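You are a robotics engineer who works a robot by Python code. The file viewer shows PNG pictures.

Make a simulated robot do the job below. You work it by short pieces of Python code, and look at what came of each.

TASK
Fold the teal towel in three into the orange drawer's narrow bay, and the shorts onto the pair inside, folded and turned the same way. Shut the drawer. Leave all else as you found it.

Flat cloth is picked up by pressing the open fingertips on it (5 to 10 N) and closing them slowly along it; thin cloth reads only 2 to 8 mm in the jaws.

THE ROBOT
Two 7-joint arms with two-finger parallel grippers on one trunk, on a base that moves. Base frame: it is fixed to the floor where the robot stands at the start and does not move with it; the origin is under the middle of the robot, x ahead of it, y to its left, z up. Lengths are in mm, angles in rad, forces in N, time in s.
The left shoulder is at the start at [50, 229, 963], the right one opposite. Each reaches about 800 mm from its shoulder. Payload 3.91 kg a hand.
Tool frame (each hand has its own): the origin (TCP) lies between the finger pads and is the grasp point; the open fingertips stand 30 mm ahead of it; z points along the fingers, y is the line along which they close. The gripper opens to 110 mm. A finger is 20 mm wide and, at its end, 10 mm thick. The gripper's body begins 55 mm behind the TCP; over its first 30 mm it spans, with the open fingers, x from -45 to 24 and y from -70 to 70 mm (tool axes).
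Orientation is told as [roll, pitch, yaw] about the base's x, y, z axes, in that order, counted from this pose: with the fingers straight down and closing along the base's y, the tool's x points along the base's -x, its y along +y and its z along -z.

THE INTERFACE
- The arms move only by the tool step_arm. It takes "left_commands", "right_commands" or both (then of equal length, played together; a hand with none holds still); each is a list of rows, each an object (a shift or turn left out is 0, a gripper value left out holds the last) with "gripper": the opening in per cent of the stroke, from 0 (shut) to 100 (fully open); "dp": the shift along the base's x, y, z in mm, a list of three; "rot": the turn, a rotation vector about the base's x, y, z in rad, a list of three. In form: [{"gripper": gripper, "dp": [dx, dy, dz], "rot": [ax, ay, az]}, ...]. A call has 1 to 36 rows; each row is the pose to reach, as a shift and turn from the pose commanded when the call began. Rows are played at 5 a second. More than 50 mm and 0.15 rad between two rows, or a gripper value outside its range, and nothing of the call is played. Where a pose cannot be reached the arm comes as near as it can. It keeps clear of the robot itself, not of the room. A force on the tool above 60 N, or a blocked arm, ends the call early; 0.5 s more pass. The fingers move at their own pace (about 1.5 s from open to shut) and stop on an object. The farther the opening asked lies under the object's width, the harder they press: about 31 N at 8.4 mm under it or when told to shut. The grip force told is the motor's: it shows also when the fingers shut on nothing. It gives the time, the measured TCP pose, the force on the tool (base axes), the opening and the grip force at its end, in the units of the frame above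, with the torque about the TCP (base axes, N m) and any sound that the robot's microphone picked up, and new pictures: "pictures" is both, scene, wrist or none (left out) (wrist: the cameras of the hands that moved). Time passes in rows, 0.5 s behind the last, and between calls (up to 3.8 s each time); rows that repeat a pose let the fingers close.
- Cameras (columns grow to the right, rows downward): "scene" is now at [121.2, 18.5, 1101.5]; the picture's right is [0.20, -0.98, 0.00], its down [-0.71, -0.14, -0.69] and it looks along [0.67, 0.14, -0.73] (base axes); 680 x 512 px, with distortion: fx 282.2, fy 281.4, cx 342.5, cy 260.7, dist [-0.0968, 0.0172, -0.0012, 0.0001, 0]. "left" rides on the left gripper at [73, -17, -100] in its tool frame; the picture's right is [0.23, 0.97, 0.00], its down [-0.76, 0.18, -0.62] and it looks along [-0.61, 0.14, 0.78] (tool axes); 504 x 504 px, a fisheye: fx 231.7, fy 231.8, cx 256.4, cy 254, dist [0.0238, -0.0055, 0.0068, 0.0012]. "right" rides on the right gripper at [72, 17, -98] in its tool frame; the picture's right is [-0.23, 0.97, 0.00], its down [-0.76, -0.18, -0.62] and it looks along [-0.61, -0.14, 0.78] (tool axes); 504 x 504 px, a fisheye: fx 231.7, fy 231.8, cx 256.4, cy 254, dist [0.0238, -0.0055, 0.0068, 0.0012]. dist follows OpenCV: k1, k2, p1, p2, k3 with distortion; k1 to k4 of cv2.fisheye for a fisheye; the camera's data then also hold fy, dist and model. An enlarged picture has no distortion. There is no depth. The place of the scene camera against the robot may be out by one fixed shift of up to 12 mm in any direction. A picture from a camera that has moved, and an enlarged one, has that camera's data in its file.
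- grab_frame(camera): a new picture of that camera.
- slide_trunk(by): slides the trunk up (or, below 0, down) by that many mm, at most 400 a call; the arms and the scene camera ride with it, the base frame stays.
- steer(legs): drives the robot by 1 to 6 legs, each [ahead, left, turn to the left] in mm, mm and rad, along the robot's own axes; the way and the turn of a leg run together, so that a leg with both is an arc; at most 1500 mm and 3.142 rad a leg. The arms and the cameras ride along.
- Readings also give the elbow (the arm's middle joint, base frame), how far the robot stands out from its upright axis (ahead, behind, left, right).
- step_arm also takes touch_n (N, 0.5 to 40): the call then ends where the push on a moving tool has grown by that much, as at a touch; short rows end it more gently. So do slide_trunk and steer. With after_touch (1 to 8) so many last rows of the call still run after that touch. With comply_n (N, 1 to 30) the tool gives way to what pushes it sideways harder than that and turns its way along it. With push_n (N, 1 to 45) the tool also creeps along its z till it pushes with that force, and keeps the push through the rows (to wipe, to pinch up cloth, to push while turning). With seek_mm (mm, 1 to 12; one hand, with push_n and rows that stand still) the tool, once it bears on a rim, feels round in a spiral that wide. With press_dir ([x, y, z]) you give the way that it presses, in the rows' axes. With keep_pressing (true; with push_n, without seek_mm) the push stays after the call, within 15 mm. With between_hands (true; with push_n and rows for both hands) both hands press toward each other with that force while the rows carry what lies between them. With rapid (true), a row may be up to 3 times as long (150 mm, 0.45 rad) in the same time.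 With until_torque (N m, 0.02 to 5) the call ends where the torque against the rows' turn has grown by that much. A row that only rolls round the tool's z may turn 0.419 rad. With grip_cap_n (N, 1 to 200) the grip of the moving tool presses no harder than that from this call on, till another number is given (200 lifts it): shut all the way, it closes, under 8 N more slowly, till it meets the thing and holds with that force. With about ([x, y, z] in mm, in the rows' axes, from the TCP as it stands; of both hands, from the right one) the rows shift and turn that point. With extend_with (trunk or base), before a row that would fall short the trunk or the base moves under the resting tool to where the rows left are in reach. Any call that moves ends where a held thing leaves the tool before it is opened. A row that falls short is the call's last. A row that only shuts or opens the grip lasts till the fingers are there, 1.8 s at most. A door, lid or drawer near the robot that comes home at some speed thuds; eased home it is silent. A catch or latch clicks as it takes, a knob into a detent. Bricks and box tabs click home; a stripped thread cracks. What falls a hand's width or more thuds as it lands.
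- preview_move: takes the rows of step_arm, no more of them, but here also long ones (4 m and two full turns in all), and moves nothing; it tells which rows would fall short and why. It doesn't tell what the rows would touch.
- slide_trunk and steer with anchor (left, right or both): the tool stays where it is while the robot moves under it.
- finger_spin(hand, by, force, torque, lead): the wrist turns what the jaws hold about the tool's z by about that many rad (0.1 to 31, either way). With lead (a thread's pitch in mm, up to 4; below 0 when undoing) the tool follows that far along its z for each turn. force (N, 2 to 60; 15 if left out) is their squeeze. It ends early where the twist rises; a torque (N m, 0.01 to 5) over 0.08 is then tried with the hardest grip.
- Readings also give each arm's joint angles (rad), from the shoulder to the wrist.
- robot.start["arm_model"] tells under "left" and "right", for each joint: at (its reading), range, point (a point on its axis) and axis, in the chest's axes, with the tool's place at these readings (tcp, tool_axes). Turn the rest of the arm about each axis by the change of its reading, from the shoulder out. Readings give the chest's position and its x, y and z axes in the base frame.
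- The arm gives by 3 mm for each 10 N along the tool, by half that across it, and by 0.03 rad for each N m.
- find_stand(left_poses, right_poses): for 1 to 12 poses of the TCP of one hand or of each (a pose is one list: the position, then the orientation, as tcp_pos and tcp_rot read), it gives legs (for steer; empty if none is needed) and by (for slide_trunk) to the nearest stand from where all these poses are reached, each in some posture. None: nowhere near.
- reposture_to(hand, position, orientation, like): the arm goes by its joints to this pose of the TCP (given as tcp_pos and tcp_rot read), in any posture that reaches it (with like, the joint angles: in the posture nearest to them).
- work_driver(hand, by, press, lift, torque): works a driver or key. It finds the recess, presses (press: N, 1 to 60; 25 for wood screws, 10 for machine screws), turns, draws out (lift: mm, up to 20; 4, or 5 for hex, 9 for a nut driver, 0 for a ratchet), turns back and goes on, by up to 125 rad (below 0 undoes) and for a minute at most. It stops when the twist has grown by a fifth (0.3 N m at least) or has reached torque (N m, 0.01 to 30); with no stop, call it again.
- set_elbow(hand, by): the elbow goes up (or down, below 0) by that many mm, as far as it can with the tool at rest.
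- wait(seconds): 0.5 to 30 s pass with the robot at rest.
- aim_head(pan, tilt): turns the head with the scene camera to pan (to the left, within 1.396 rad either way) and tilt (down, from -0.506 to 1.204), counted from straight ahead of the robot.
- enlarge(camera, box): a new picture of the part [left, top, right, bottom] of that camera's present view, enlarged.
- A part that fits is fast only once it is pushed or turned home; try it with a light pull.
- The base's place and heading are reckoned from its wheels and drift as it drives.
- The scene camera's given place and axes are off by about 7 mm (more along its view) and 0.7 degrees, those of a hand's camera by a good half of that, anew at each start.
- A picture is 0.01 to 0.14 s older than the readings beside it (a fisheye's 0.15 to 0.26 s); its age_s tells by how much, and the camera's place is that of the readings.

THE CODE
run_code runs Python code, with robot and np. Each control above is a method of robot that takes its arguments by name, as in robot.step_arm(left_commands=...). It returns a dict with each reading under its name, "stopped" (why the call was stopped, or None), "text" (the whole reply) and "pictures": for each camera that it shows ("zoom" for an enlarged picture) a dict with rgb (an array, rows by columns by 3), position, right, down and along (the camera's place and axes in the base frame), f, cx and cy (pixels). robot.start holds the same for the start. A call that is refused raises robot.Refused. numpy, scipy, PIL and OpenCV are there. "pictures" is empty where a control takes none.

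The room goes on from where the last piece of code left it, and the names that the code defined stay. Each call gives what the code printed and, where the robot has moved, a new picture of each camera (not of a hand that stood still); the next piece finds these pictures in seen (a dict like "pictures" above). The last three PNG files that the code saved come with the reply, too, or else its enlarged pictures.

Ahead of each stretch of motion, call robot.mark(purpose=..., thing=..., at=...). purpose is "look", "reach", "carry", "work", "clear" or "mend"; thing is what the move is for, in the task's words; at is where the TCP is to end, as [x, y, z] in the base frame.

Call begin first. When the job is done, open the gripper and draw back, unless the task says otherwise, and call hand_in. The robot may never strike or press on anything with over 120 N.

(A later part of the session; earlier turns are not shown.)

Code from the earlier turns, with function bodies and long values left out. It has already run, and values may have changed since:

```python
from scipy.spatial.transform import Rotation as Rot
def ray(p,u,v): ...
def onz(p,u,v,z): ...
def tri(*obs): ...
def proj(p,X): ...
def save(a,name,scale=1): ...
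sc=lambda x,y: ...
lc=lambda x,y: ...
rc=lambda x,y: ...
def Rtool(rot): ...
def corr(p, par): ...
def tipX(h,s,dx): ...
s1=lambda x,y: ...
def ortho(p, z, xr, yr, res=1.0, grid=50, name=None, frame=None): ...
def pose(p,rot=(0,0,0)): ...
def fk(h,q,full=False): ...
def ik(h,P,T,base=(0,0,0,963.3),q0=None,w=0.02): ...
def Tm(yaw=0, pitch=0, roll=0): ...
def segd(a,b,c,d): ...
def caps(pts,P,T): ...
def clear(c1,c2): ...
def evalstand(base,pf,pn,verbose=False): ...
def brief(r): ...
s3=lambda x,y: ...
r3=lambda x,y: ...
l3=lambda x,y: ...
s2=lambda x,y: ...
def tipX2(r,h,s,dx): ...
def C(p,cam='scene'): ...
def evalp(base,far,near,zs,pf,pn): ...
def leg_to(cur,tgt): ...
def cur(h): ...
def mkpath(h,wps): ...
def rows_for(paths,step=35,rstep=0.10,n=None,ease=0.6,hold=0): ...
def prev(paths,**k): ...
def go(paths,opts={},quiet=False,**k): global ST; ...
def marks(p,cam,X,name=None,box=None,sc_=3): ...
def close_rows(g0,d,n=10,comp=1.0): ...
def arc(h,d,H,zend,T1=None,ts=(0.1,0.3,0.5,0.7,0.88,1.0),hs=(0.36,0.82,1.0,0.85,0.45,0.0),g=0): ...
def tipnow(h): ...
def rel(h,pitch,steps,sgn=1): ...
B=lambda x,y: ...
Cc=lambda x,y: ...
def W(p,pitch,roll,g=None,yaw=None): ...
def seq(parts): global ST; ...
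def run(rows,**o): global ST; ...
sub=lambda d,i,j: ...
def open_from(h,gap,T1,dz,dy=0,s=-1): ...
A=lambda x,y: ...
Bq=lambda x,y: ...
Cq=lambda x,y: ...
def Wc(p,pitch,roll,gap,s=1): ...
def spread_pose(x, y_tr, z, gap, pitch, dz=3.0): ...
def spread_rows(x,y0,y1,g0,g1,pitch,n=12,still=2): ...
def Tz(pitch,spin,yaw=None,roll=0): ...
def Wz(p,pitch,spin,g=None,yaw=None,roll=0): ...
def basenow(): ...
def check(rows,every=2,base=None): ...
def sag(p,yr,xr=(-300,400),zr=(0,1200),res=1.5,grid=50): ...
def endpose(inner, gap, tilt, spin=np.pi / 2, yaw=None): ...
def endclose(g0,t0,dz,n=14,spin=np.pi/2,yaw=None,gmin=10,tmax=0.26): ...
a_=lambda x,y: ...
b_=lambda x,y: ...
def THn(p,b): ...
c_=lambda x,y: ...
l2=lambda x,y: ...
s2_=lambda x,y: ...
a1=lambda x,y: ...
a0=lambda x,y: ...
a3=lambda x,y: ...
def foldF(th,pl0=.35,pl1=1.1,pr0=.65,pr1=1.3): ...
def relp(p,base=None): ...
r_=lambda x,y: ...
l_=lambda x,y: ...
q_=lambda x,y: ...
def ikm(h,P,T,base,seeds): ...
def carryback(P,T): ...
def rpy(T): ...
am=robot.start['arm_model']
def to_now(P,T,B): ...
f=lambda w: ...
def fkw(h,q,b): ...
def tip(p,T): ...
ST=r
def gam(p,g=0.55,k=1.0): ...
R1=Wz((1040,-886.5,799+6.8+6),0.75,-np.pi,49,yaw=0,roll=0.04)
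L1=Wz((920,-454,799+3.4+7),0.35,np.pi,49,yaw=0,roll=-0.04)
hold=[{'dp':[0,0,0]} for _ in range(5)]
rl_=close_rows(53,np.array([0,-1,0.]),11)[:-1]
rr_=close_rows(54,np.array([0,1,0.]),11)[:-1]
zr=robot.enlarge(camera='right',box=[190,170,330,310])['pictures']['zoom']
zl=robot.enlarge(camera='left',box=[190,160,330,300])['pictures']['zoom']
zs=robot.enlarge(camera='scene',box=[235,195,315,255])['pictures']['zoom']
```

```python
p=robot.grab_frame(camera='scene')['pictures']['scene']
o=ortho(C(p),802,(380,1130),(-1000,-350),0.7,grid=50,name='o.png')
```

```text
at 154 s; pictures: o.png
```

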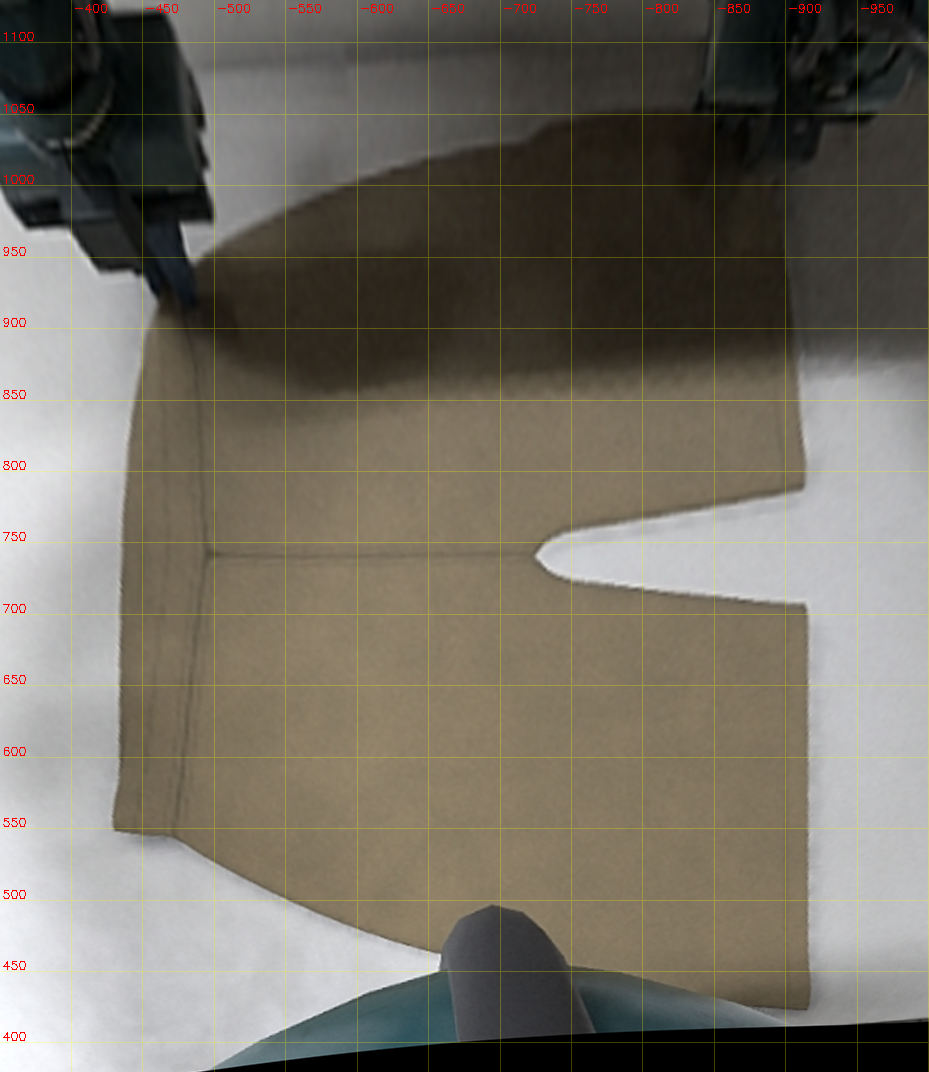

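```python
ql=np.array(ST['left_joint angles']);qr=np.array(ST['right_joint angles'])
b=basenow()
rg=np.array(am['right']['range'])
def mg(q): 
    m=np.minimum(q-rg[:,0],rg[:,1]-q); return round(m.min(),2),int(m.argmin())+1
def track(h,ws,b,q):
    out=[]
    for w in ws:
        q,e1,e2,pts=ik(h,w[0],w[1],b,q); out.append((e1,e2,mg(q)))
    return q,out,pts
for pl_,pr_ in [(0.75,0.8),(0.9,0.85)]:
    LA=[Wz((868,-478,873),0.5,np.pi,0,yaw=0),Wz((805,-478,927),0.65,np.pi,0,yaw=0),Wz((742,-479,962),pl_,np.pi,0,yaw=0)]
    RA=[Wz((952,-863,925),0.77,-np.pi,0,yaw=0,roll=0.04),Wz((848,-864,1015),0.8,-np.pi,0,yaw=0,roll=0.04),Wz((742,-865,1070),pr_,-np.pi,0,yaw=0,roll=0.04)]
    q1,o1,_=track('left',LA,b,ql); q2,o2,_=track('right',RA,b,qr); print('A',pl_,pr_,o1[-1],np.round(q1,2),o2[-1],np.round(q2,2))
    for bx in (-60,-20,20,60):
        bb=(bx,-678+(bx-260)*0.075,0.075,1106)
        for pe in (0.6,0.8,0.95):
            LB=[LA[-1],Wz((680,-479,930),pl_,np.pi,0,yaw=0),Wz((562,-480,820),max(pe,pl_),np.pi,0,yaw=0)]
            RB=[RA[-1],Wz((640,-865,995),pr_,-np.pi,0,yaw=0,roll=0.04),Wz((535,-866,910),pe,-np.pi,0,yaw=0,roll=0.04),Wz((443,-866,820),pe,-np.pi,0,yaw=0,roll=0.04)]
            q3,o3,_=track('left',LB,bb,q1); q4,o4,_=track('right',RB,bb,q2)
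            print(bx,pe,'L',o3[0],o3[-1],'R',o4[0],o4[-1])
```

```text
A 0.75 0.8 (np.float64(0.0), np.float64(0.0), (np.float64(0.28), 4)) [ 1.59  0.9  -1.53  2.24 -2.25  1.39  1.32] (np.float64(0.0), np.float64(0.0), (np.float64(0.21), 4)) [ 1.75  1.06 -1.3   2.3  -1.98  1.58  1.28]
-60 0.6 L (np.float64(5.6), np.float64(0.019), (np.float64(0.1), 4)) (np.float64(98.5), np.float64(0.409), (np.float64(0.03), 4)) R (np.float64(0.0), np.float64(0.0), (np.float64(0.61), 4)) (np.float64(0.0), np.float64(0.0), (np.float64(0.39), 4))
-60 0.8 L (np.float64(5.6), np.float64(0.019), (np.float64(0.1), 4)) (np.float64(105.0), np.float64(0.425), (np.float64(0.03), 4)) R (np.float64(0.0), np.float64(0.0), (np.float64(0.61), 4)) (np.float64(0.0), np.float64(0.0), (np.float64(0.07), 5))
-60 0.95 L (np.float64(5.6), np.float64(0.019), (np.float64(0.1), 4)) (np.float64(125.6), np.float64(0.454), (np.float64(0.03), 4)) R (np.float64(0.0), np.float64(0.0), (np.float64(0.61), 4)) (np.float64(5.6), np.float64(0.067), (np.float64(0.03), 5))
-20 0.6 L (np.float64(0.0), np.float64(0.0), (np.float64(0.68), 2)) (np.float64(0.0), np.float64(0.0), (np.float64(0.32), 5)) R (np.float64(0.0), np.float64(0.0), (np.float64(0.81), 5)) (np.float64(0.0), np.float64(0.0), (np.float64(0.25), 4))
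-20 0.8 L (np.float64(0.0), np.float64(0.0), (np.float64(0.68), 2)) (np.float64(0.0), np.float64(0.0), (np.float64(0.24), 5)) R (np.float64(0.0), np.float64(0.0), (np.float64(0.81), 5)) (np.float64(0.0), np.float64(0.0), (np.float64(0.03), 5))
-20 0.95 L (np.float64(0.0), np.float64(0.0), (np.float64(0.68), 2)) (np.float64(1.1), np.float64(0.017), (np.float64(0.03), 5)) R (np.float64(0.0), np.float64(0.0), (np.float64(0.81), 5)) (np.float64(8.4), np.float64(0.091), (np.float64(0.03), 5))
20 0.6 L (np.float64(0.0), np.float64(0.0), (np.float64(0.78), 5)) (np.float64(0.0), np.float64(0.0), (np.float64(0.27), 5)) R (np.float64(0.0), np.float64(0.0), (np.float64(0.77), 6)) (np.float64(0.0), np.float64(0.0), (np.float64(0.11), 4))
20 0.8 L (np.float64(0.0), np.float64(0.0), (np.float64(0.78), 5)) (np.float64(0.0), np.float64(0.0), (np.float64(0.18), 5)) R (np.float64(0.0), np.float64(0.0), (np.float64(0.77), 6)) (np.float64(2.1), np.float64(0.022), (np.float64(0.03), 5))
20 0.95 L (np.float64(0.0), np.float64(0.0), (np.float64(0.78), 5)) (np.float64(3.4), np.float64(0.048), (np.float64(0.03), 5)) R (np.float64(0.0), np.float64(0.0), (np.float64(0.77), 6)) (np.float64(11.6), np.float64(0.111), (np.float64(0.03), 3))
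60 0.6 L (np.float64(0.0), np.float64(0.0), (np.float64(0.74), 5)) (np.float64(0.0), np.float64(0.0), (np.float64(0.21), 5)) R (np.float64(0.0), np.float64(0.0), (np.float64(0.71), 6)) (np.float64(10.1), np.float64(0.025), (np.float64(0.03), 4))
60 0.8 L (np.float64(0.0), np.float64(0.0), (np.float64(0.74), 5)) (np.float64(0.0), np.float64(0.0), (np.float64(0.12), 5)) R (np.float64(0.0), np.float64(0.0), (np.float64(0.71), 6)) (np.float64(21.3), np.float64(0.058), (np.float64(0.03), 3))
60 0.95 L (np.float64(0.0), np.float64(0.0), (np.float64(0.74), 5)) (np.float64(5.9), np.float64(0.077), (np.float64(0.03), 5)) R (np.float64(0.0), np.float64(0.0), (np.float64(0.71), 6)) (np.float64(20.3), np.float64(0.133), (np.float64(0.03), 3))
A 0.9 0.85 (np.float64(0.0), np.float64(0.0), (np.float64(0.19), 4)) [ 1.53  0.93 -1.55  2.32 -2.48  1.37  1.4 ] (np.float64(0.0), np.float64(0.0), (np.float64(0.17), 4)) [ 1.74  1.07 -1.31  2.34 -2.05  1.57  1.31]
-60 0.6 L (np.float64(0.0), np.float64(0.0), (np.float64(0.53), 4)) (np.float64(0.0), np.float64(0.0), (np.float64(0.12), 5)) R (np.float64(0.0), np.float64(0.0), (np.float64(0.71), 4)) (np.float64(0.0), np.float64(0.0), (np.float64(0.39), 4))
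-60 0.8 L (np.float64(0.0), np.float64(0.0), (np.float64(0.53), 4)) (np.float64(0.0), np.float64(0.0), (np.float64(0.12), 5)) R (np.float64(0.0), np.float64(0.0), (np.float64(0.71), 4)) (np.float64(0.0), np.float64(0.0), (np.float64(0.07), 5))
-60 0.95 L (np.float64(0.0), np.float64(0.0), (np.float64(0.53), 4)) (np.float64(0.0), np.float64(0.0), (np.float64(0.03), 5)) R (np.float64(0.0), np.float64(0.0), (np.float64(0.71), 4)) (np.float64(5.6), np.float64(0.067), (np.float64(0.03), 5))
-20 0.6 L (np.float64(0.0), np.float64(0.0), (np.float64(0.66), 5)) (np.float64(0.0), np.float64(0.0), (np.float64(0.07), 5)) R (np.float64(0.0), np.float64(0.0), (np.float64(0.76), 5)) (np.float64(0.0), np.float64(0.0), (np.float64(0.25), 4))
-20 0.8 L (np.float64(0.0), np.float64(0.0), (np.float64(0.66), 5)) (np.float64(0.0), np.float64(0.0), (np.float64(0.07), 5)) R (np.float64(0.0), np.float64(0.0), (np.float64(0.76), 5)) (np.float64(0.0), np.float64(0.0), (np.float64(0.03), 5))
-20 0.95 L (np.float64(0.0), np.float64(0.0), (np.float64(0.66), 5)) (np.float64(1.1), np.float64(0.017), (np.float64(0.03), 5)) R (np.float64(0.0), np.float64(0.0), (np.float64(0.76), 5)) (np.float64(8.4), np.float64(0.091), (np.float64(0.03), 5))
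20 0.6 L (np.float64(0.0), np.float64(0.0), (np.float64(0.59), 5)) (np.float64(0.1), np.float64(0.002), (np.float64(0.03), 5)) R (np.float64(0.0), np.float64(0.0), (np.float64(0.73), 5)) (np.float64(0.0), np.float64(0.0), (np.float64(0.11), 4))
20 0.8 L (np.float64(0.0), np.float64(0.0), (np.float64(0.59), 5)) (np.float64(0.1), np.float64(0.002), (np.float64(0.03), 5)) R (np.float64(0.0), np.float64(0.0), (np.float64(0.73), 5)) (np.float64(2.1), np.float64(0.022), (np.float64(0.03), 5))
20 0.95 L (np.float64(0.0), np.float64(0.0), (np.float64(0.59), 5)) (np.float64(3.4), np.float64(0.048), (np.float64(0.03), 5)) R (np.float64(0.0), np.float64(0.0), (np.float64(0.73), 5)) (np.float64(11.6), np.float64(0.111), (np.float64(0.03), 3))
60 0.6 L (np.float64(0.0), np.float64(0.0), (np.float64(0.53), 5)) (np.float64(2.6), np.float64(0.033), (np.float64(0.03), 5)) R (np.float64(0.0), np.float64(0.0), (np.float64(0.72), 5)) (np.float64(10.1), np.float64(0.025), (np.float64(0.03), 4))
60 0.8 L (np.float64(0.0), np.float64(0.0), (np.float64(0.53), 5)) (np.float64(2.6), np.float64(0.033), (np.float64(0.03), 5)) R (np.float64(0.0), np.float64(0.0), (np.float64(0.72), 5)) (np.float64(21.3), np.float64(0.058), (np.float64(0.03), 3))
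60 0.95 L (np.float64(0.0), np.float64(0.0), (np.float64(0.53), 5)) (np.float64(5.9), np.float64(0.077), (np.float64(0.03), 5)) R (np.float64(0.0), np.float64(0.0), (np.float64(0.72), 5)) (np.float64(20.3), np.float64(0.133), (np.float64(0.03), 3))
at 154 s; pictures: none, as the robot has not moved
```

```python
LA=[Wz((905,-477.5,835),0.42,np.pi,0,yaw=0,roll=-0.03),Wz((866,-478,876),0.53,np.pi,0,yaw=0),Wz((805,-478,928),0.68,np.pi,0,yaw=0),Wz((742,-479,960),0.8,np.pi,0,yaw=0)]
RA=[Wz((1014,-863,852),0.76,-np.pi,0,yaw=0,roll=0.04),Wz((950,-863,924),0.77,-np.pi,0,yaw=0,roll=0.04),Wz((848,-864,1013),0.8,-np.pi,0,yaw=0,roll=0.04),Wz((746,-865,1068),0.8,-np.pi,0,yaw=0,roll=0.04)]
rows=rows_for({'left':LA,'right':RA},n=18)
t_=robot.preview_move(**rows)['text']; print(t_)
if 'every row' in t_:
    robot.mark(purpose='work',thing='shorts',at=[float(v) for v in RA[-1][0]])
    r=run(rows,pictures='both')
```

```text
every row is in reach
18 rows
stopped: None
  t 158.3
  left_tcp_pos [720.5, -479.7, 975.9]
  left_tcp_rot [-0.003, 0.796, 3.142]
  left_contact_force [0.3, -0.3, -0.4]
  left_finger_gap 4.4
  left_grip_force 31.8
  left_joint angles [1.602, 0.913, -1.59, 2.272, -2.332, 1.365, 1.374]
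  left_elbow [481.0, -197.9, 1110.7]
  right_tcp_pos [724.2, -865.0, 1084.3]
  right_tcp_rot [-0.054, 0.791, 3.098]
  right_contact_force [0.4, 0.1, -0.8]
  right_finger_gap 3.6
  right_grip_force 30.7
  right_joint angles [1.742, 1.052, -1.312, 2.295, -1.993, 1.58, 1.29]
  right_elbow [513.2, -1149.0, 1139.1]
  robot x, y, heading [259.6, -678.3, 0.075]
  chest position [260.3, -678.0, 1105.3]
  > left joints allow a turn about the tool's z of: [4.887, -2.443]
  > right joints allow a turn about the tool's z of: [1.745, -4.363]
at 158 s; pictures: scene, right, left
```

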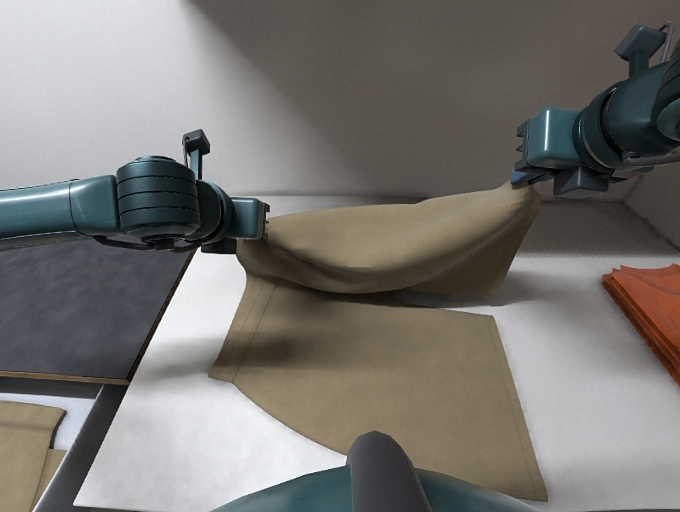

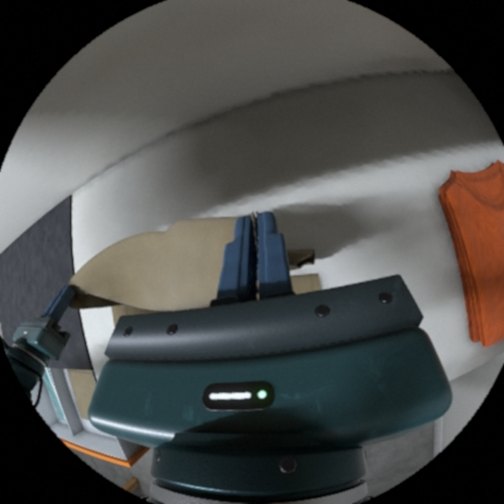

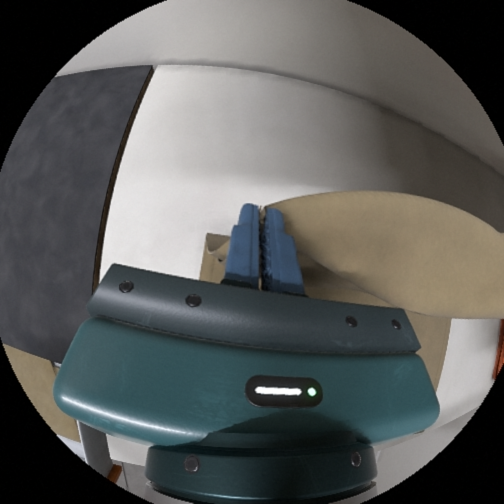

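```python
zs=robot.enlarge(camera='scene',box=[200,130,570,400])['pictures']['zoom']
zr=robot.enlarge(camera='right',box=[50,150,330,350])['pictures']['zoom']
zl=robot.enlarge(camera='left',box=[180,140,504,380])['pictures']['zoom']
save(gam(zs,0.8)['rgb'],'zs.png',2); save(gam(zr,0.8)['rgb'],'zr.png',2); save(gam(zl,0.8)['rgb'],'zl.png',2)
```

```text
at 159 s; pictures: zs.png, zr.png, zl.png
```

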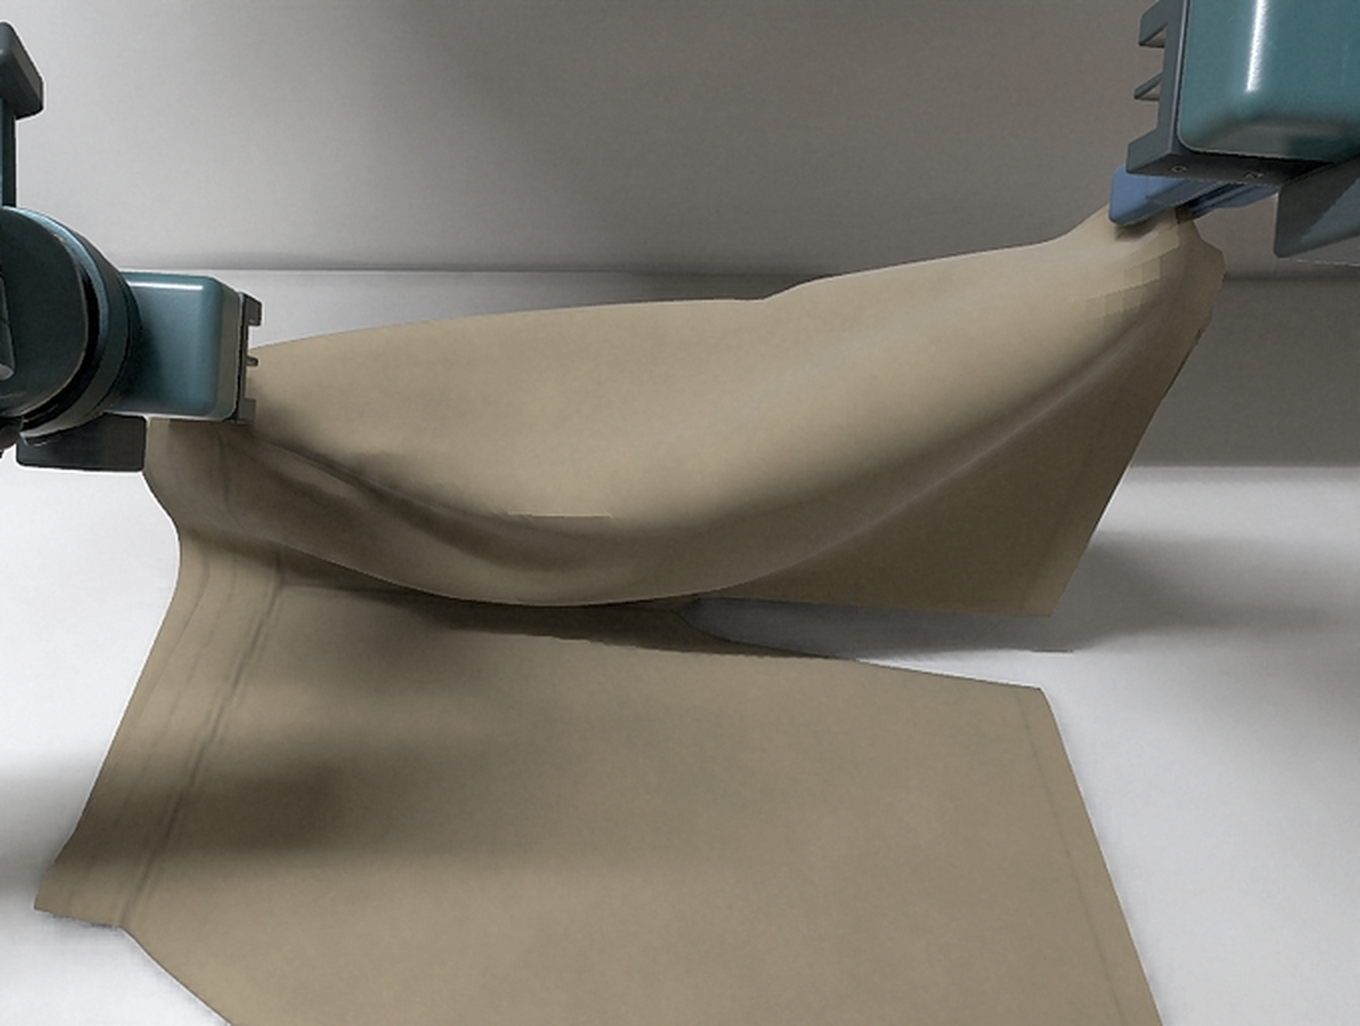

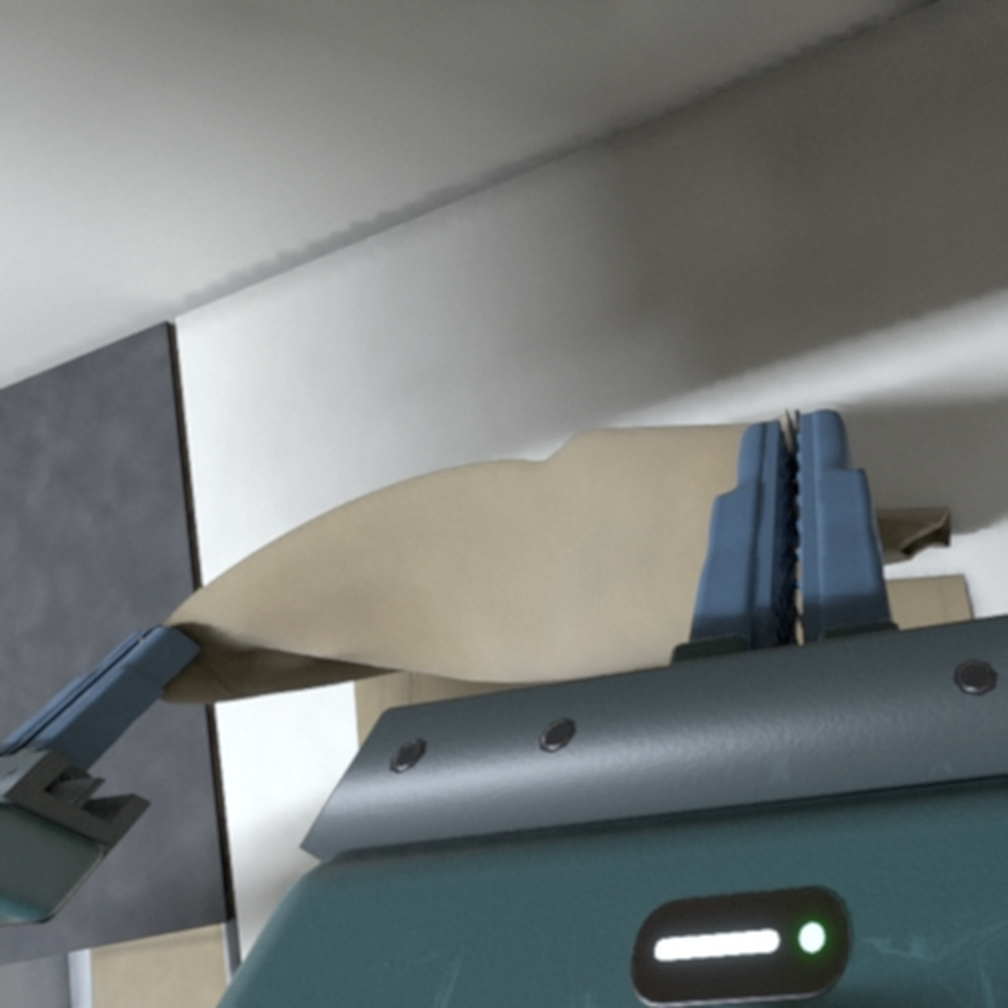

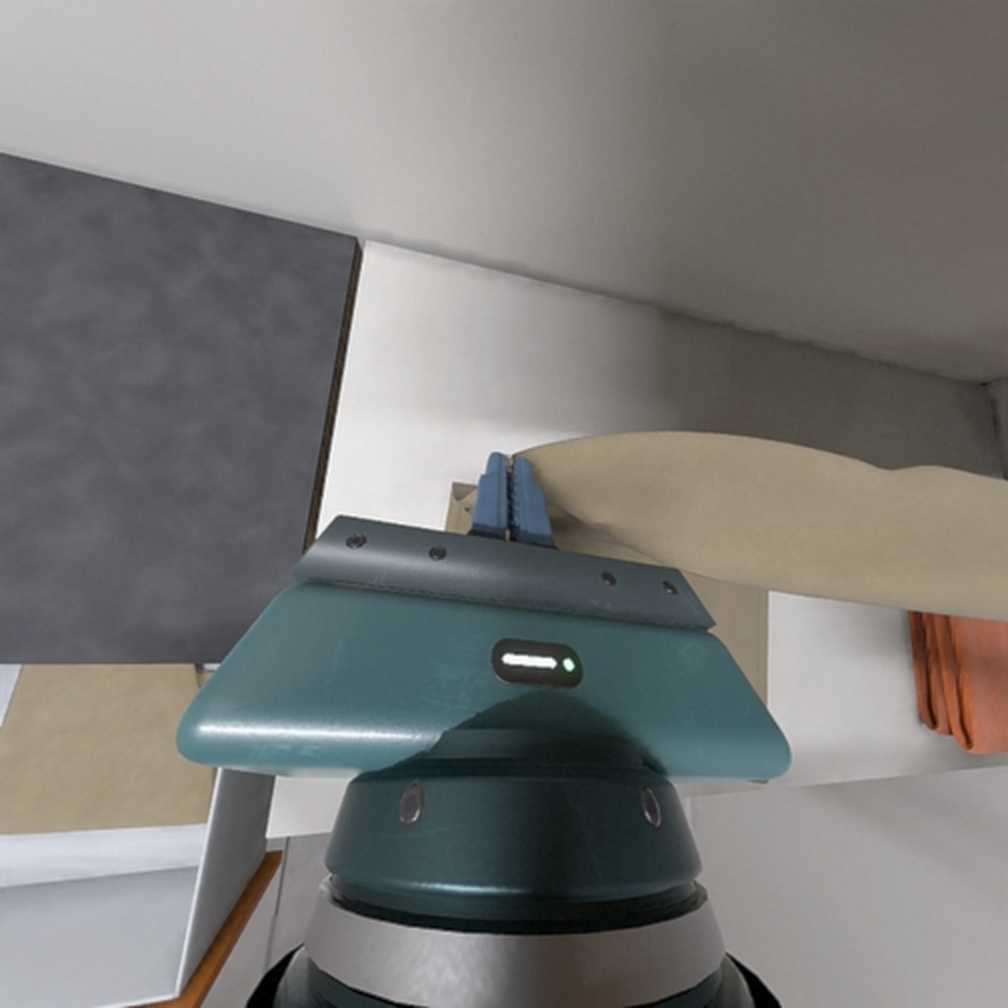

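```python
Zs,Zr,Zl=C(zs),C(zr,'right'),C(zl,'left')
print(zs['rgb'].shape,zr['rgb'].shape,zl['rgb'].shape)
print('notch',tri((Zs,770/2,298/2),(Zr,545/2,460/2),(Zl,885/2,467/2)))
print('leg inner corner',tri((Zs,1053/2,615/2),(Zr,948/2,545/2)))
print('near leg corner',onz(Zs,1043/2,688/2,802),onz(Zs,36/2,908/2,806))
print(tipnow('left'),tipnow('right'))
# belly silhouettes
for z_ in (880,900,920,940,960,980):
    print(z_,onz(Zs,570/2,605/2,z_).round(),onz(Zr,520/2,683/2,z_).round(),onz(Zl,850/2,597/2,z_).round())
```

```text
(513, 680, 3) (504, 504, 3) (504, 504, 3)
notch (array([ 785.2, -743.4,  983.9]), [2.0, 3.7, 3.9])
leg inner corner (array([ 723. , -910.1,  842.9]), [0.3, 0.3])
near leg corner [ 706.339 -915.584  802.   ] [ 546.537 -433.773  806.   ]
[ 741.937 -479.601  954.913] [ 745.551 -864.311 1063.237]
880 [ 679. -661.  880.] [ 684. -645.  880.] [ 692. -921.  880.]
900 [ 663. -661.  900.] [ 685. -660.  900.] [ 693. -880.  900.]
920 [ 647. -661.  920.] [ 686. -674.  920.] [ 694. -839.  920.]
940 [ 631. -661.  940.] [ 687. -689.  940.] [ 694. -797.  940.]
960 [ 616. -661.  960.] [ 688. -703.  960.] [ 695. -756.  960.]
980 [ 600. -661.  980.] [ 690. -718.  980.] [ 695. -715.  980.]
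at 159 s; pictures: none, as the robot has not moved
```

```python
def Rv(v): return Rot.from_rotvec(np.array(v,float)).as_matrix()
def TF(h,th,ph,p):
    sg=-1 if h=='left' else 1
    return Rv([0,-th,0])@Rv([sg*ph,0,0])@Tz(p,np.pi,0)
def WF(h,tp,th,ph,p,g=0):
    T=TF(h,th,ph,p); return (tip(tp,T),T,g)
print(np.round(TF('left',0.45,0,0.35)-cur('left')[1],2))
def hand_pts(h,P,T):
    cy=-17 if h=='left' else 17
    L=[(x,y,z) for x in (-24,24) for y in (-70,70) for z in (-55,-110)]+[(-60,y,z) for y in (-20,20) for z in (-55,-110)]+[(72+a,cy+c,-100+d) for a in (-20,28) for c in (-25,25) for d in (-25,20)]
    return np.array([P+T@np.array(l) for l in L])
def trackrows(h,ws,b,q,n=4,start=None,verbose=True):
    P0,T0=start if start is not None else cur(h)[:2]
    for w in ws:
        rv=Rot.from_matrix(w[1]@T0.T).as_rotvec(); worst=0;mm=(9,0);zmin=1e9
        for s in np.linspace(0,1,n+1)[1:]:
            P=P0+(w[0]-P0)*s;T=Rv(rv*s)@T0
            q,e1,e2,pts=ik(h,P,T,b,q); worst=max(worst,e1+100*e2); mm=min(mm,mg(q)); zmin=min(zmin,hand_pts(h,P,T)[:,2].min())
        if verbose: print(h[0],'turn %.2f'%np.linalg.norm(rv),'err %.1f'%worst,'marg',float(mm[0]),mm[1],np.round(q,2),'el',pts[3].round(),'f',np.round(T[:,2],2),'zmin %.0f'%zmin)
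        P0,T0=w[:2]
    return q,(P0,T0)
ql=np.array(ST['left_joint angles']);qr=np.array(ST['right_joint angles']); b=basenow()
L1=[WF('left',(742,-477,962),0.85,0.6,0.25),WF('left',(742,-474,970),1.5,1.0,0.15)]
R1=[WF('right',(746,-867,1072),0.65,0.6,0.5),WF('right',(746,-870,1082),1.5,1.0,0.25)]
q1,s1=trackrows('left',L1,b,ql); q2,s2=trackrows('right',R1,b,qr)
for bx in (80,130,180):
    print('bx',bx)
    bb=(bx,-678+(bx-260)*0.075,0.075,1106)
    L2=[L1[-1],WF('left',(680,-475,952),2.0,1.4,0.1),WF('left',(612,-476,902),2.5,1.85,0.05),WF('left',(575,-478,850),2.85,2.2,0.0),WF('left',(562,-479,820),3.05,2.4,0.0)]
    R2=[R1[-1],WF('right',(642,-870,1050),2.0,1.4,0.2),WF('right',(528,-870,960),2.5,1.85,0.15),WF('right',(465,-869,870),2.85,2.2,0.1),WF('right',(443,-868,820),3.05,2.4,0.1)]
    trackrows('left',L2,bb,q1,start=s1); trackrows('right',R2,bb,q2,start=s2)
```

```text
[[-0. -0.  0.]
 [-0. -0. -0.]
 [ 0.  0.  0.]]
l turn 0.67 err 0.0 marg 0.2 4 [ 1.35  1.32 -1.59  2.24 -2.58  0.31  1.29] el [ 366. -145. 1084.] f [ 0.76 -0.55 -0.34] zmin 932
l turn 0.70 err 0.0 marg 0.04 5 [ 0.81  1.22 -1.18  1.86 -2.82 -0.56  0.94] el [ 366. -155. 1025.] f [ 0.54 -0.83  0.11] zmin 894
r turn 0.67 err 0.0 marg 0.08 4 [ 1.5   1.55 -1.37  2.43 -2.29  0.56  1.35] el [  378. -1209.  1107.] f [ 0.82  0.5  -0.29] zmin 1037
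r turn 0.80 err 0.8 marg 0.03 3 [ 2.27  1.51 -2.54  2.09 -2.32 -0.57  0.7 ] el [  383. -1208.  1112.] f [0.54 0.82 0.21] zmin 993
bx 80
l turn 0.00 err 0.0 marg 0.03 5 [ 1.27  0.7  -1.56  0.95 -2.83 -0.89  1.16] el [ 336. -257. 1031.] f [ 0.54 -0.83  0.11] zmin 894
l turn 0.63 err 0.0 marg 0.03 5 [ 1.27  0.42 -1.73  0.32 -2.83 -1.69  0.81] el [ 381. -331. 1016.] f [ 0.11 -0.98  0.16] zmin 867
l turn 0.67 err 0.0 marg 0.03 5 [ 1.45  0.46 -2.26  0.51 -2.83 -1.79  0.17] el [ 384. -316. 1059.] f [-0.2  -0.96 -0.19] zmin 850
l turn 0.51 err 33.0 marg 0.03 3 [ 1.66  0.54 -2.54  0.96 -2.83 -1.38 -0.31] el [ 373. -289. 1113.] f [-0.17 -0.81 -0.56] zmin 837
l turn 0.28 err 59.8 marg 0.03 3 [ 1.72  0.65 -2.54  1.29 -2.83 -0.95 -0.6 ] el [ 351. -261. 1126.] f [-0.07 -0.68 -0.73] zmin 833
r turn 0.00 err 0.0 marg 0.27 3 [ 1.87  0.9  -2.3   1.34 -2.08 -0.87  0.81] el [  364. -1134.  1153.] f [0.54 0.82 0.21] zmin 993
r turn 0.63 err 0.0 marg 0.25 3 [ 1.77  0.91 -2.32  1.24 -2.41 -1.4   0.56] el [  365. -1136.  1133.] f [0.07 0.97 0.25] zmin 954
r turn 0.67 err 4.5 marg 0.03 3 [ 1.91  0.93 -2.54  1.42 -2.83 -1.46  0.06] el [  353. -1144.  1154.] f [-0.28  0.95 -0.13] zmin 902
r turn 0.51 err 85.5 marg 0.03 3 [ 1.74  0.96 -2.54  1.59 -2.83 -1.12 -0.46] el [  353. -1148.  1122.] f [-0.26  0.8  -0.53] zmin 853
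r turn 0.28 err 105.9 marg 0.03 3 [ 1.71  1.12 -2.54  1.98 -2.83 -0.39 -0.89] el [  314. -1178.  1110.] f [-0.17  0.67 -0.72] zmin 830
bx 130
l turn 0.00 err 0.0 marg 0.03 5 [ 1.19  0.88 -1.49  1.28 -2.83 -0.76  1.09] el [ 344. -215. 1029.] f [ 0.54 -0.83  0.11] zmin 894
l turn 0.63 err 0.0 marg 0.03 5 [ 1.3   0.74 -1.76  0.93 -2.83 -1.42  0.69] el [ 380. -245. 1037.] f [ 0.11 -0.98  0.16] zmin 867
l turn 0.67 err 0.0 marg 0.03 5 [ 1.63  0.65 -2.39  1.   -2.83 -1.56  0.05] el [ 404. -260. 1107.] f [-0.2  -0.96 -0.19] zmin 850
l turn 0.51 err 48.5 marg 0.03 3 [ 1.72  0.68 -2.54  1.26 -2.83 -1.22 -0.39] el [ 396. -251. 1126.] f [-0.17 -0.81 -0.56] zmin 837
l turn 0.28 err 73.3 marg 0.03 3 [ 1.75  0.79 -2.54  1.57 -2.83 -0.74 -0.7 ] el [ 372. -227. 1131.] f [-0.07 -0.68 -0.73] zmin 833
r turn 0.00 err 0.0 marg 0.22 3 [ 1.96  1.05 -2.34  1.58 -2.07 -0.8   0.71] el [  376. -1162.  1156.] f [0.54 0.82 0.21] zmin 993
r turn 0.63 err 0.0 marg 0.18 3 [ 1.87  1.06 -2.38  1.49 -2.46 -1.32  0.49] el [  377. -1163.  1141.] f [0.07 0.97 0.25] zmin 954
r turn 0.67 err 27.4 marg 0.03 3 [ 1.9   1.04 -2.54  1.58 -2.83 -1.42  0.01] el [  378. -1162.  1145.] f [-0.28  0.95 -0.13] zmin 902
r turn 0.51 err 105.8 marg 0.03 3 [ 1.7   1.08 -2.54  1.77 -2.83 -1.   -0.57] el [  375. -1167.  1111.] f [-0.26  0.8  -0.53] zmin 853
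r turn 0.28 err 118.5 marg 0.03 3 [ 1.66  1.28 -2.54  2.26 -2.83 -0.04 -1.07] el [  320. -1198.  1098.] f [-0.17  0.67 -0.72] zmin 830
bx 180
l turn 0.00 err 0.0 marg 0.03 5 [ 1.09  1.02 -1.4   1.53 -2.83 -0.66  1.04] el [ 352. -186. 1026.] f [ 0.54 -0.83  0.11] zmin 894
l turn 0.63 err 0.0 marg 0.03 5 [ 1.31  0.91 -1.79  1.25 -2.83 -1.3   0.61] el [ 391. -204. 1049.] f [ 0.11 -0.98  0.16] zmin 867
l turn 0.67 err 0.0 marg 0.03 5 [ 1.76  0.76 -2.52  1.31 -2.83 -1.43 -0.04] el [ 427. -229. 1135.] f [-0.2  -0.96 -0.19] zmin 850
l turn 0.51 err 65.5 marg 0.03 3 [ 1.74  0.8  -2.54  1.5  -2.83 -1.08 -0.48] el [ 419. -221. 1127.] f [-0.17 -0.81 -0.56] zmin 837
l turn 0.28 err 86.4 marg 0.03 3 [ 1.76  0.93 -2.54  1.82 -2.83 -0.5  -0.82] el [ 389. -197. 1127.] f [-0.07 -0.68 -0.73] zmin 833
r turn 0.00 err 0.0 marg 0.16 3 [ 2.06  1.2  -2.41  1.8  -2.1  -0.73  0.64] el [  384. -1184.  1151.] f [0.54 0.82 0.21] zmin 993
r turn 0.63 err 0.0 marg 0.1 3 [ 1.99  1.21 -2.47  1.7  -2.54 -1.25  0.46] el [  385. -1185.  1141.] f [0.07 0.97 0.25] zmin 954
r turn 0.67 err 51.5 marg 0.03 3 [ 1.88  1.14 -2.54  1.72 -2.83 -1.38 -0.05] el [  405. -1175.  1132.] f [-0.28  0.95 -0.13] zmin 902
r turn 0.51 err 125.4 marg 0.03 3 [ 1.63  1.21 -2.54  1.97 -2.83 -0.83 -0.73] el [  390. -1184.  1097.] f [-0.26  0.8  -0.53] zmin 853
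r turn 0.28 err 130.6 marg 0.03 3 [ 1.8   1.57 -2.31  2.3  -1.11  0.87 -2.72] el [  289. -1216.  1096.] f [-0.17  0.67 -0.72] zmin 830
at 159 s; pictures: none, as the robot has not moved
```

```python
def TG(h,f,th):
    sg=-1 if h=='left' else 1
    f=np.array([f[0],sg*f[1],f[2]],float); f/=np.linalg.norm(f)
    fi=np.array([0,sg,0.]); ax=np.cross(fi,f); s=np.linalg.norm(ax); an=np.arctan2(s,fi@f)
    Rm_=Rv(ax/s*an) if s>1e-9 else np.eye(3)
    return Rm_@Rv([0,-th,0])@Rv([sg*np.pi/2,0,0])@Tz(0,np.pi,0)
def WG(h,tp,f,th,g=0):
    T=TG(h,f,th); return (tip(tp,T),T,g)
print(np.round(TG('left',(0.717,0,-0.697),0.8)-cur('left')[1],2))
LW=[WG('left',(742,-477,962),(0.42,0.5,-0.76),1.05),WG('left',(735,-474,972),(0.17,0.87,-0.46),1.5),WG('left',(690,-474,960),(0.1,0.93,-0.35),2.0),WG('left',(625,-475,918),(0.1,0.9,-0.42),2.5),WG('left',(578,-477,856),(0.1,0.8,-0.58),2.85),WG('left',(562,-479,820),(0.1,0.68,-0.72),2.95)]
RW=[WG('right',(746,-867,1072),(0.45,0.5,-0.74),1.05),WG('right',(737,-870,1084),(0.17,0.92,-0.35),1.5),WG('right',(658,-870,1062),(0.05,0.97,-0.22),2.0),WG('right',(549,-870,985),(0.05,0.94,-0.33),2.5),WG('right',(470,-869,880),(0.05,0.82,-0.56),2.85),WG('right',(443,-868,820),(0.05,0.68,-0.72),2.95)]
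for bx in (110,140,180):
    print('bx',bx)
    bb=(bx,-678+(bx-260)*0.075,0.075,1106)
    q1=ql;q2=qr
    for x_ in np.linspace(260,bx,5):
        b_=(x_,-678+(x_-260)*0.075,0.075,1106)
        q1=ik('left',*cur('left')[:2],b_,q1)[0]; q2=ik('right',*cur('right')[:2],b_,q2)[0]
    trackrows('left',LW,bb,q1); trackrows('right',RW,bb,q2)
```

```text
[[-0. -0.  0.]
 [-0. -0. -0.]
 [ 0.  0.  0.]]
bx 110
l turn 0.75 err 0.0 marg 0.81 5 [ 1.48  0.71 -1.33  1.27 -1.39  1.07 -0.27] el [ 375. -252. 1088.] f [ 0.42 -0.5  -0.76] zmin 976
l turn 0.73 err 0.0 marg 0.58 6 [ 1.32  0.55 -1.02  0.75 -0.96  1.42 -1.34] el [ 398. -290. 1048.] f [ 0.17 -0.87 -0.46] zmin 957
l turn 0.53 err 0.0 marg 0.56 6 [ 1.15  0.65 -0.89  0.94 -0.89  1.44 -1.85] el [ 368. -265. 1013.] f [ 0.1  -0.93 -0.35] zmin 931
l turn 0.51 err 0.0 marg 0.6 6 [ 0.92  0.84 -0.82  1.34 -0.95  1.31 -2.27] el [ 308. -224.  985.] f [ 0.1  -0.9  -0.42] zmin 889
l turn 0.41 err 0.0 marg 0.46 7 [ 0.79  0.95 -0.85  1.58 -1.13  1.19 -2.54] el [ 271. -204.  979.] f [ 0.1  -0.81 -0.58] zmin 846
l turn 0.21 err 0.0 marg 0.47 7 [ 0.8   0.97 -0.93  1.68 -1.33  1.15 -2.5 ] el [ 268. -201.  983.] f [ 0.1  -0.68 -0.72] zmin 831
r turn 0.72 err 0.0 marg 0.74 6 [ 1.59  0.86 -1.18  1.41 -1.47  1.25 -0.03] el [  409. -1120.  1118.] f [ 0.45  0.5  -0.74] zmin 1083
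r turn 0.80 err 0.0 marg 0.62 6 [ 1.32  0.79 -0.84  1.04 -0.93  1.39 -1.06] el [  418. -1105.  1062.] f [ 0.17  0.92 -0.35] zmin 1057
r turn 0.54 err 0.0 marg 0.64 6 [ 1.01  0.93 -0.64  1.36 -0.76  1.36 -1.58] el [  368. -1142.  1016.] f [ 0.05  0.97 -0.22] zmin 1019
r turn 0.52 err 0.0 marg 0.66 4 [ 0.5   1.25 -0.46  1.85 -0.71  1.12 -2.17] el [  266. -1199.  1022.] f [ 0.05  0.94 -0.33] zmin 946
r turn 0.44 err 0.0 marg 0.38 7 [ 0.19  1.51 -0.52  2.13 -0.83  0.82 -2.63] el [  223. -1220.  1080.] f [ 0.05  0.82 -0.56] zmin 867
r turn 0.24 err 0.0 marg 0.28 4 [ 0.18  1.46 -0.61  2.23 -1.28  0.78 -2.43] el [  224. -1218.  1065.] f [ 0.05  0.69 -0.73] zmin 832
bx 140
l turn 0.75 err 0.0 marg 0.76 4 [ 1.49  0.8  -1.37  1.44 -1.4   1.03 -0.19] el [ 385. -229. 1091.] f [ 0.42 -0.5  -0.76] zmin 976
l turn 0.73 err 0.0 marg 0.68 6 [ 1.26  0.69 -1.05  1.01 -0.91  1.33 -1.26] el [ 400. -254. 1040.] f [ 0.17 -0.87 -0.46] zmin 957
l turn 0.53 err 0.0 marg 0.65 6 [ 1.09  0.76 -0.91  1.15 -0.84  1.36 -1.8 ] el [ 370. -236. 1008.] f [ 0.1  -0.93 -0.35] zmin 931
l turn 0.51 err 0.0 marg 0.68 6 [ 0.87  0.94 -0.84  1.49 -0.91  1.24 -2.25] el [ 312. -203.  990.] f [ 0.1  -0.9  -0.42] zmin 889
l turn 0.41 err 0.0 marg 0.48 7 [ 0.74  1.04 -0.87  1.71 -1.09  1.12 -2.52] el [ 277. -187.  990.] f [ 0.1  -0.81 -0.58] zmin 846
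l turn 0.21 err 0.0 marg 0.49 7 [ 0.76  1.05 -0.94  1.81 -1.32  1.09 -2.47] el [ 276. -185.  993.] f [ 0.1  -0.68 -0.72] zmin 831
r turn 0.72 err 0.0 marg 0.7 4 [ 1.59  0.95 -1.19  1.55 -1.46  1.24  0.04] el [  421. -1137.  1118.] f [ 0.45  0.5  -0.74] zmin 1083
r turn 0.80 err 0.0 marg 0.69 6 [ 1.27  0.9  -0.86  1.23 -0.87  1.31 -1.01] el [  423. -1130.  1058.] f [ 0.17  0.92 -0.35] zmin 1057
r turn 0.54 err 0.0 marg 0.71 6 [ 0.95  1.05 -0.66  1.51 -0.68  1.28 -1.59] el [  370. -1162.  1022.] f [ 0.05  0.97 -0.22] zmin 1019
r turn 0.52 err 0.0 marg 0.55 4 [ 0.47  1.43 -0.54  1.96 -0.54  1.01 -2.31] el [  270. -1213.  1065.] f [ 0.05  0.94 -0.33] zmin 946
r turn 0.44 err 0.0 marg 0.22 7 [ 0.28  1.66 -0.72  2.23 -0.68  0.71 -2.79] el [  241. -1220.  1123.] f [ 0.05  0.82 -0.56] zmin 867
r turn 0.24 err 0.0 marg 0.19 4 [ 0.2   1.6  -0.74  2.32 -1.22  0.64 -2.49] el [  246. -1220.  1104.] f [ 0.05  0.69 -0.73] zmin 832
bx 180
l turn 0.75 err 0.0 marg 0.59 4 [ 1.51  0.91 -1.41  1.64 -1.43  0.99 -0.08] el [ 399. -204. 1096.] f [ 0.42 -0.5  -0.76] zmin 976
l turn 0.73 err 0.0 marg 0.79 6 [ 1.22  0.84 -1.09  1.27 -0.86  1.22 -1.19] el [ 406. -218. 1039.] f [ 0.17 -0.87 -0.46] zmin 957
l turn 0.53 err 0.0 marg 0.75 6 [ 1.03  0.91 -0.95  1.38 -0.77  1.25 -1.77] el [ 375. -205. 1011.] f [ 0.1  -0.93 -0.35] zmin 931
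l turn 0.51 err 0.0 marg 0.75 7 [ 0.82  1.07 -0.88  1.67 -0.83  1.13 -2.26] el [ 319. -178. 1005.] f [ 0.1  -0.9  -0.42] zmin 889
l turn 0.41 err 0.0 marg 0.47 7 [ 0.7   1.17 -0.91  1.87 -1.04  1.01 -2.53] el [ 288. -166. 1011.] f [ 0.1  -0.81 -0.58] zmin 846
l turn 0.21 err 0.0 marg 0.49 7 [ 0.72  1.17 -0.99  1.96 -1.3   0.99 -2.45] el [ 289. -166. 1012.] f [ 0.1  -0.68 -0.72] zmin 831
r turn 0.72 err 0.0 marg 0.54 4 [ 1.6   1.05 -1.19  1.73 -1.44  1.23  0.12] el [  435. -1156.  1118.] f [ 0.45  0.5  -0.74] zmin 1083
r turn 0.80 err 0.0 marg 0.79 6 [ 1.24  1.05 -0.9   1.44 -0.78  1.22 -0.98] el [  428. -1157.  1063.] f [ 0.17  0.92 -0.35] zmin 1057
r turn 0.54 err 0.0 marg 0.81 6 [ 0.91  1.22 -0.72  1.68 -0.55  1.18 -1.65] el [  372. -1186.  1044.] f [ 0.05  0.97 -0.22] zmin 1019
r turn 0.52 err 0.0 marg 0.42 4 [ 0.61  1.63 -0.81  2.09 -0.33  0.93 -2.51] el [  279. -1217.  1118.] f [ 0.05  0.94 -0.33] zmin 946
r turn 0.44 err 0.0 marg 0.07 7 [ 0.5   1.78 -1.03  2.34 -0.59  0.64 -2.93] el [  257. -1216.  1153.] f [ 0.05  0.82 -0.56] zmin 867
r turn 0.24 err 0.0 marg 0.08 4 [ 0.31  1.73 -0.98  2.43 -1.18  0.5  -2.58] el [  271. -1217.  1139.] f [ 0.05  0.69 -0.73] zmin 832
at 159 s; pictures: none, as the robot has not moved
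```

```python
robot.mark(purpose='work',thing='shorts',at=[float(v) for v in cur('right')[0]])
r=robot.steer(legs=[[-160,0,0]],anchor='both'); ST=r; brief(r)
rows=rows_for({'left':LW[:2],'right':RW[:2]},n=16)
print(robot.preview_move(**rows)['text'])
rows2=rows_for({'left':LW,'right':RW},n=36)
print(robot.preview_move(**rows2)['text'])
```

```text
stopped: None
  t 163.2
  left_tcp_pos [718.7, -480.7, 976.2]
  left_tcp_rot [0.0, 0.794, 3.141]
  left_contact_force [0.1, -0.1, -0.5]
  left_finger_gap 4.4
  left_grip_force 30.9
  left_joint angles [1.599, 0.665, -1.597, 1.609, -2.215, 1.086, 1.044]
  left_elbow [373.9, -264.1, 1112.0]
  right_tcp_pos [722.7, -865.8, 1084.4]
  right_tcp_rot [-0.053, 0.789, 3.098]
  right_contact_force [0.5, -0.1, -0.8]
  right_finger_gap 3.6
  right_grip_force 31.0
  right_joint angles [1.696, 0.775, -1.386, 1.667, -2.089, 1.356, 0.993]
  right_elbow [411.9, -1100.0, 1138.1]
  robot x, y, heading [97.5, -689.2, 0.074]
  chest position [98.7, -690.1, 1105.4]
every row is in reach
every row is in reach
at 163 s; pictures: scene
```

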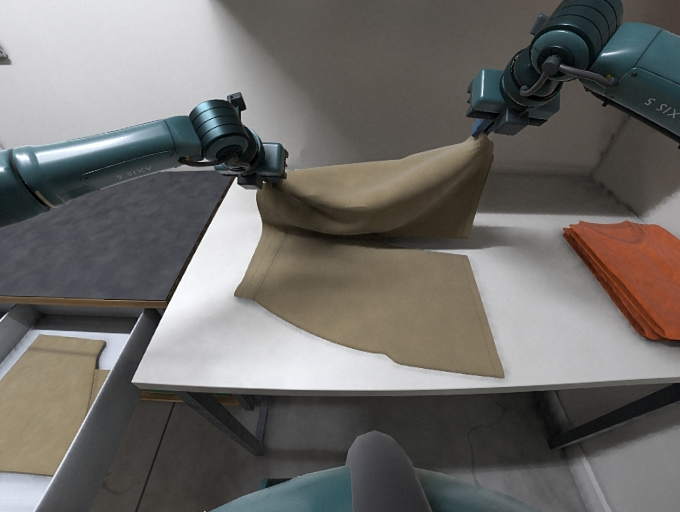

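```python
LW[0]=WG('left',(740,-478,962),(0.42,0.5,-0.76),1.05); LW[1]=WG('left',(730,-476,970),(0.17,0.87,-0.44),1.6)
RW[0]=WG('right',(743,-866,1072),(0.45,0.5,-0.74),1.05); RW[1]=WG('right',(727,-868,1080),(0.17,0.92,-0.33),1.6)
rows=rows_for({'left':LW[:2],'right':RW[:2]},n=16,ease=0.4)
robot.mark(purpose='work',thing='shorts',at=[float(v) for v in RW[1][0]])
r=run(rows,pictures='both')
zs=robot.enlarge(camera='scene',box=[200,90,540,345])['pictures']['zoom']
save(gam(zs,0.8)['rgb'],'zs.png',2)
```

```text
16 rows
stopped: None
  t 167.1
  left_tcp_pos [725.4, -450.3, 983.4]
  left_tcp_rot [-0.152, 1.106, 1.595]
  left_contact_force [0.4, -1.7, -0.5]
  left_finger_gap 4.4
  left_grip_force 30.7
  left_joint angles [1.339, 0.525, -1.058, 0.677, -0.913, 1.426, -1.482]
  left_elbow [393.1, -298.8, 1051.1]
  right_tcp_pos [721.4, -895.3, 1090.0]
  right_tcp_rot [0.175, 1.229, -1.566]
  right_contact_force [0.4, 1.5, -0.9]
  right_finger_gap 3.6
  right_grip_force 31.0
  right_joint angles [1.311, 0.782, -0.852, 1.04, -0.899, 1.365, -1.176]
  right_elbow [405.1, -1106.0, 1059.0]
  robot x, y, heading [97.4, -689.2, 0.074]
  chest position [98.4, -690.1, 1105.5]
  > left joints allow a turn about the tool's z of: [1.571, -4.712]
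  > right joints allow a turn about the tool's z of: [4.538, -1.92]
at 167 s; pictures: scene, right, left, zs.png
```

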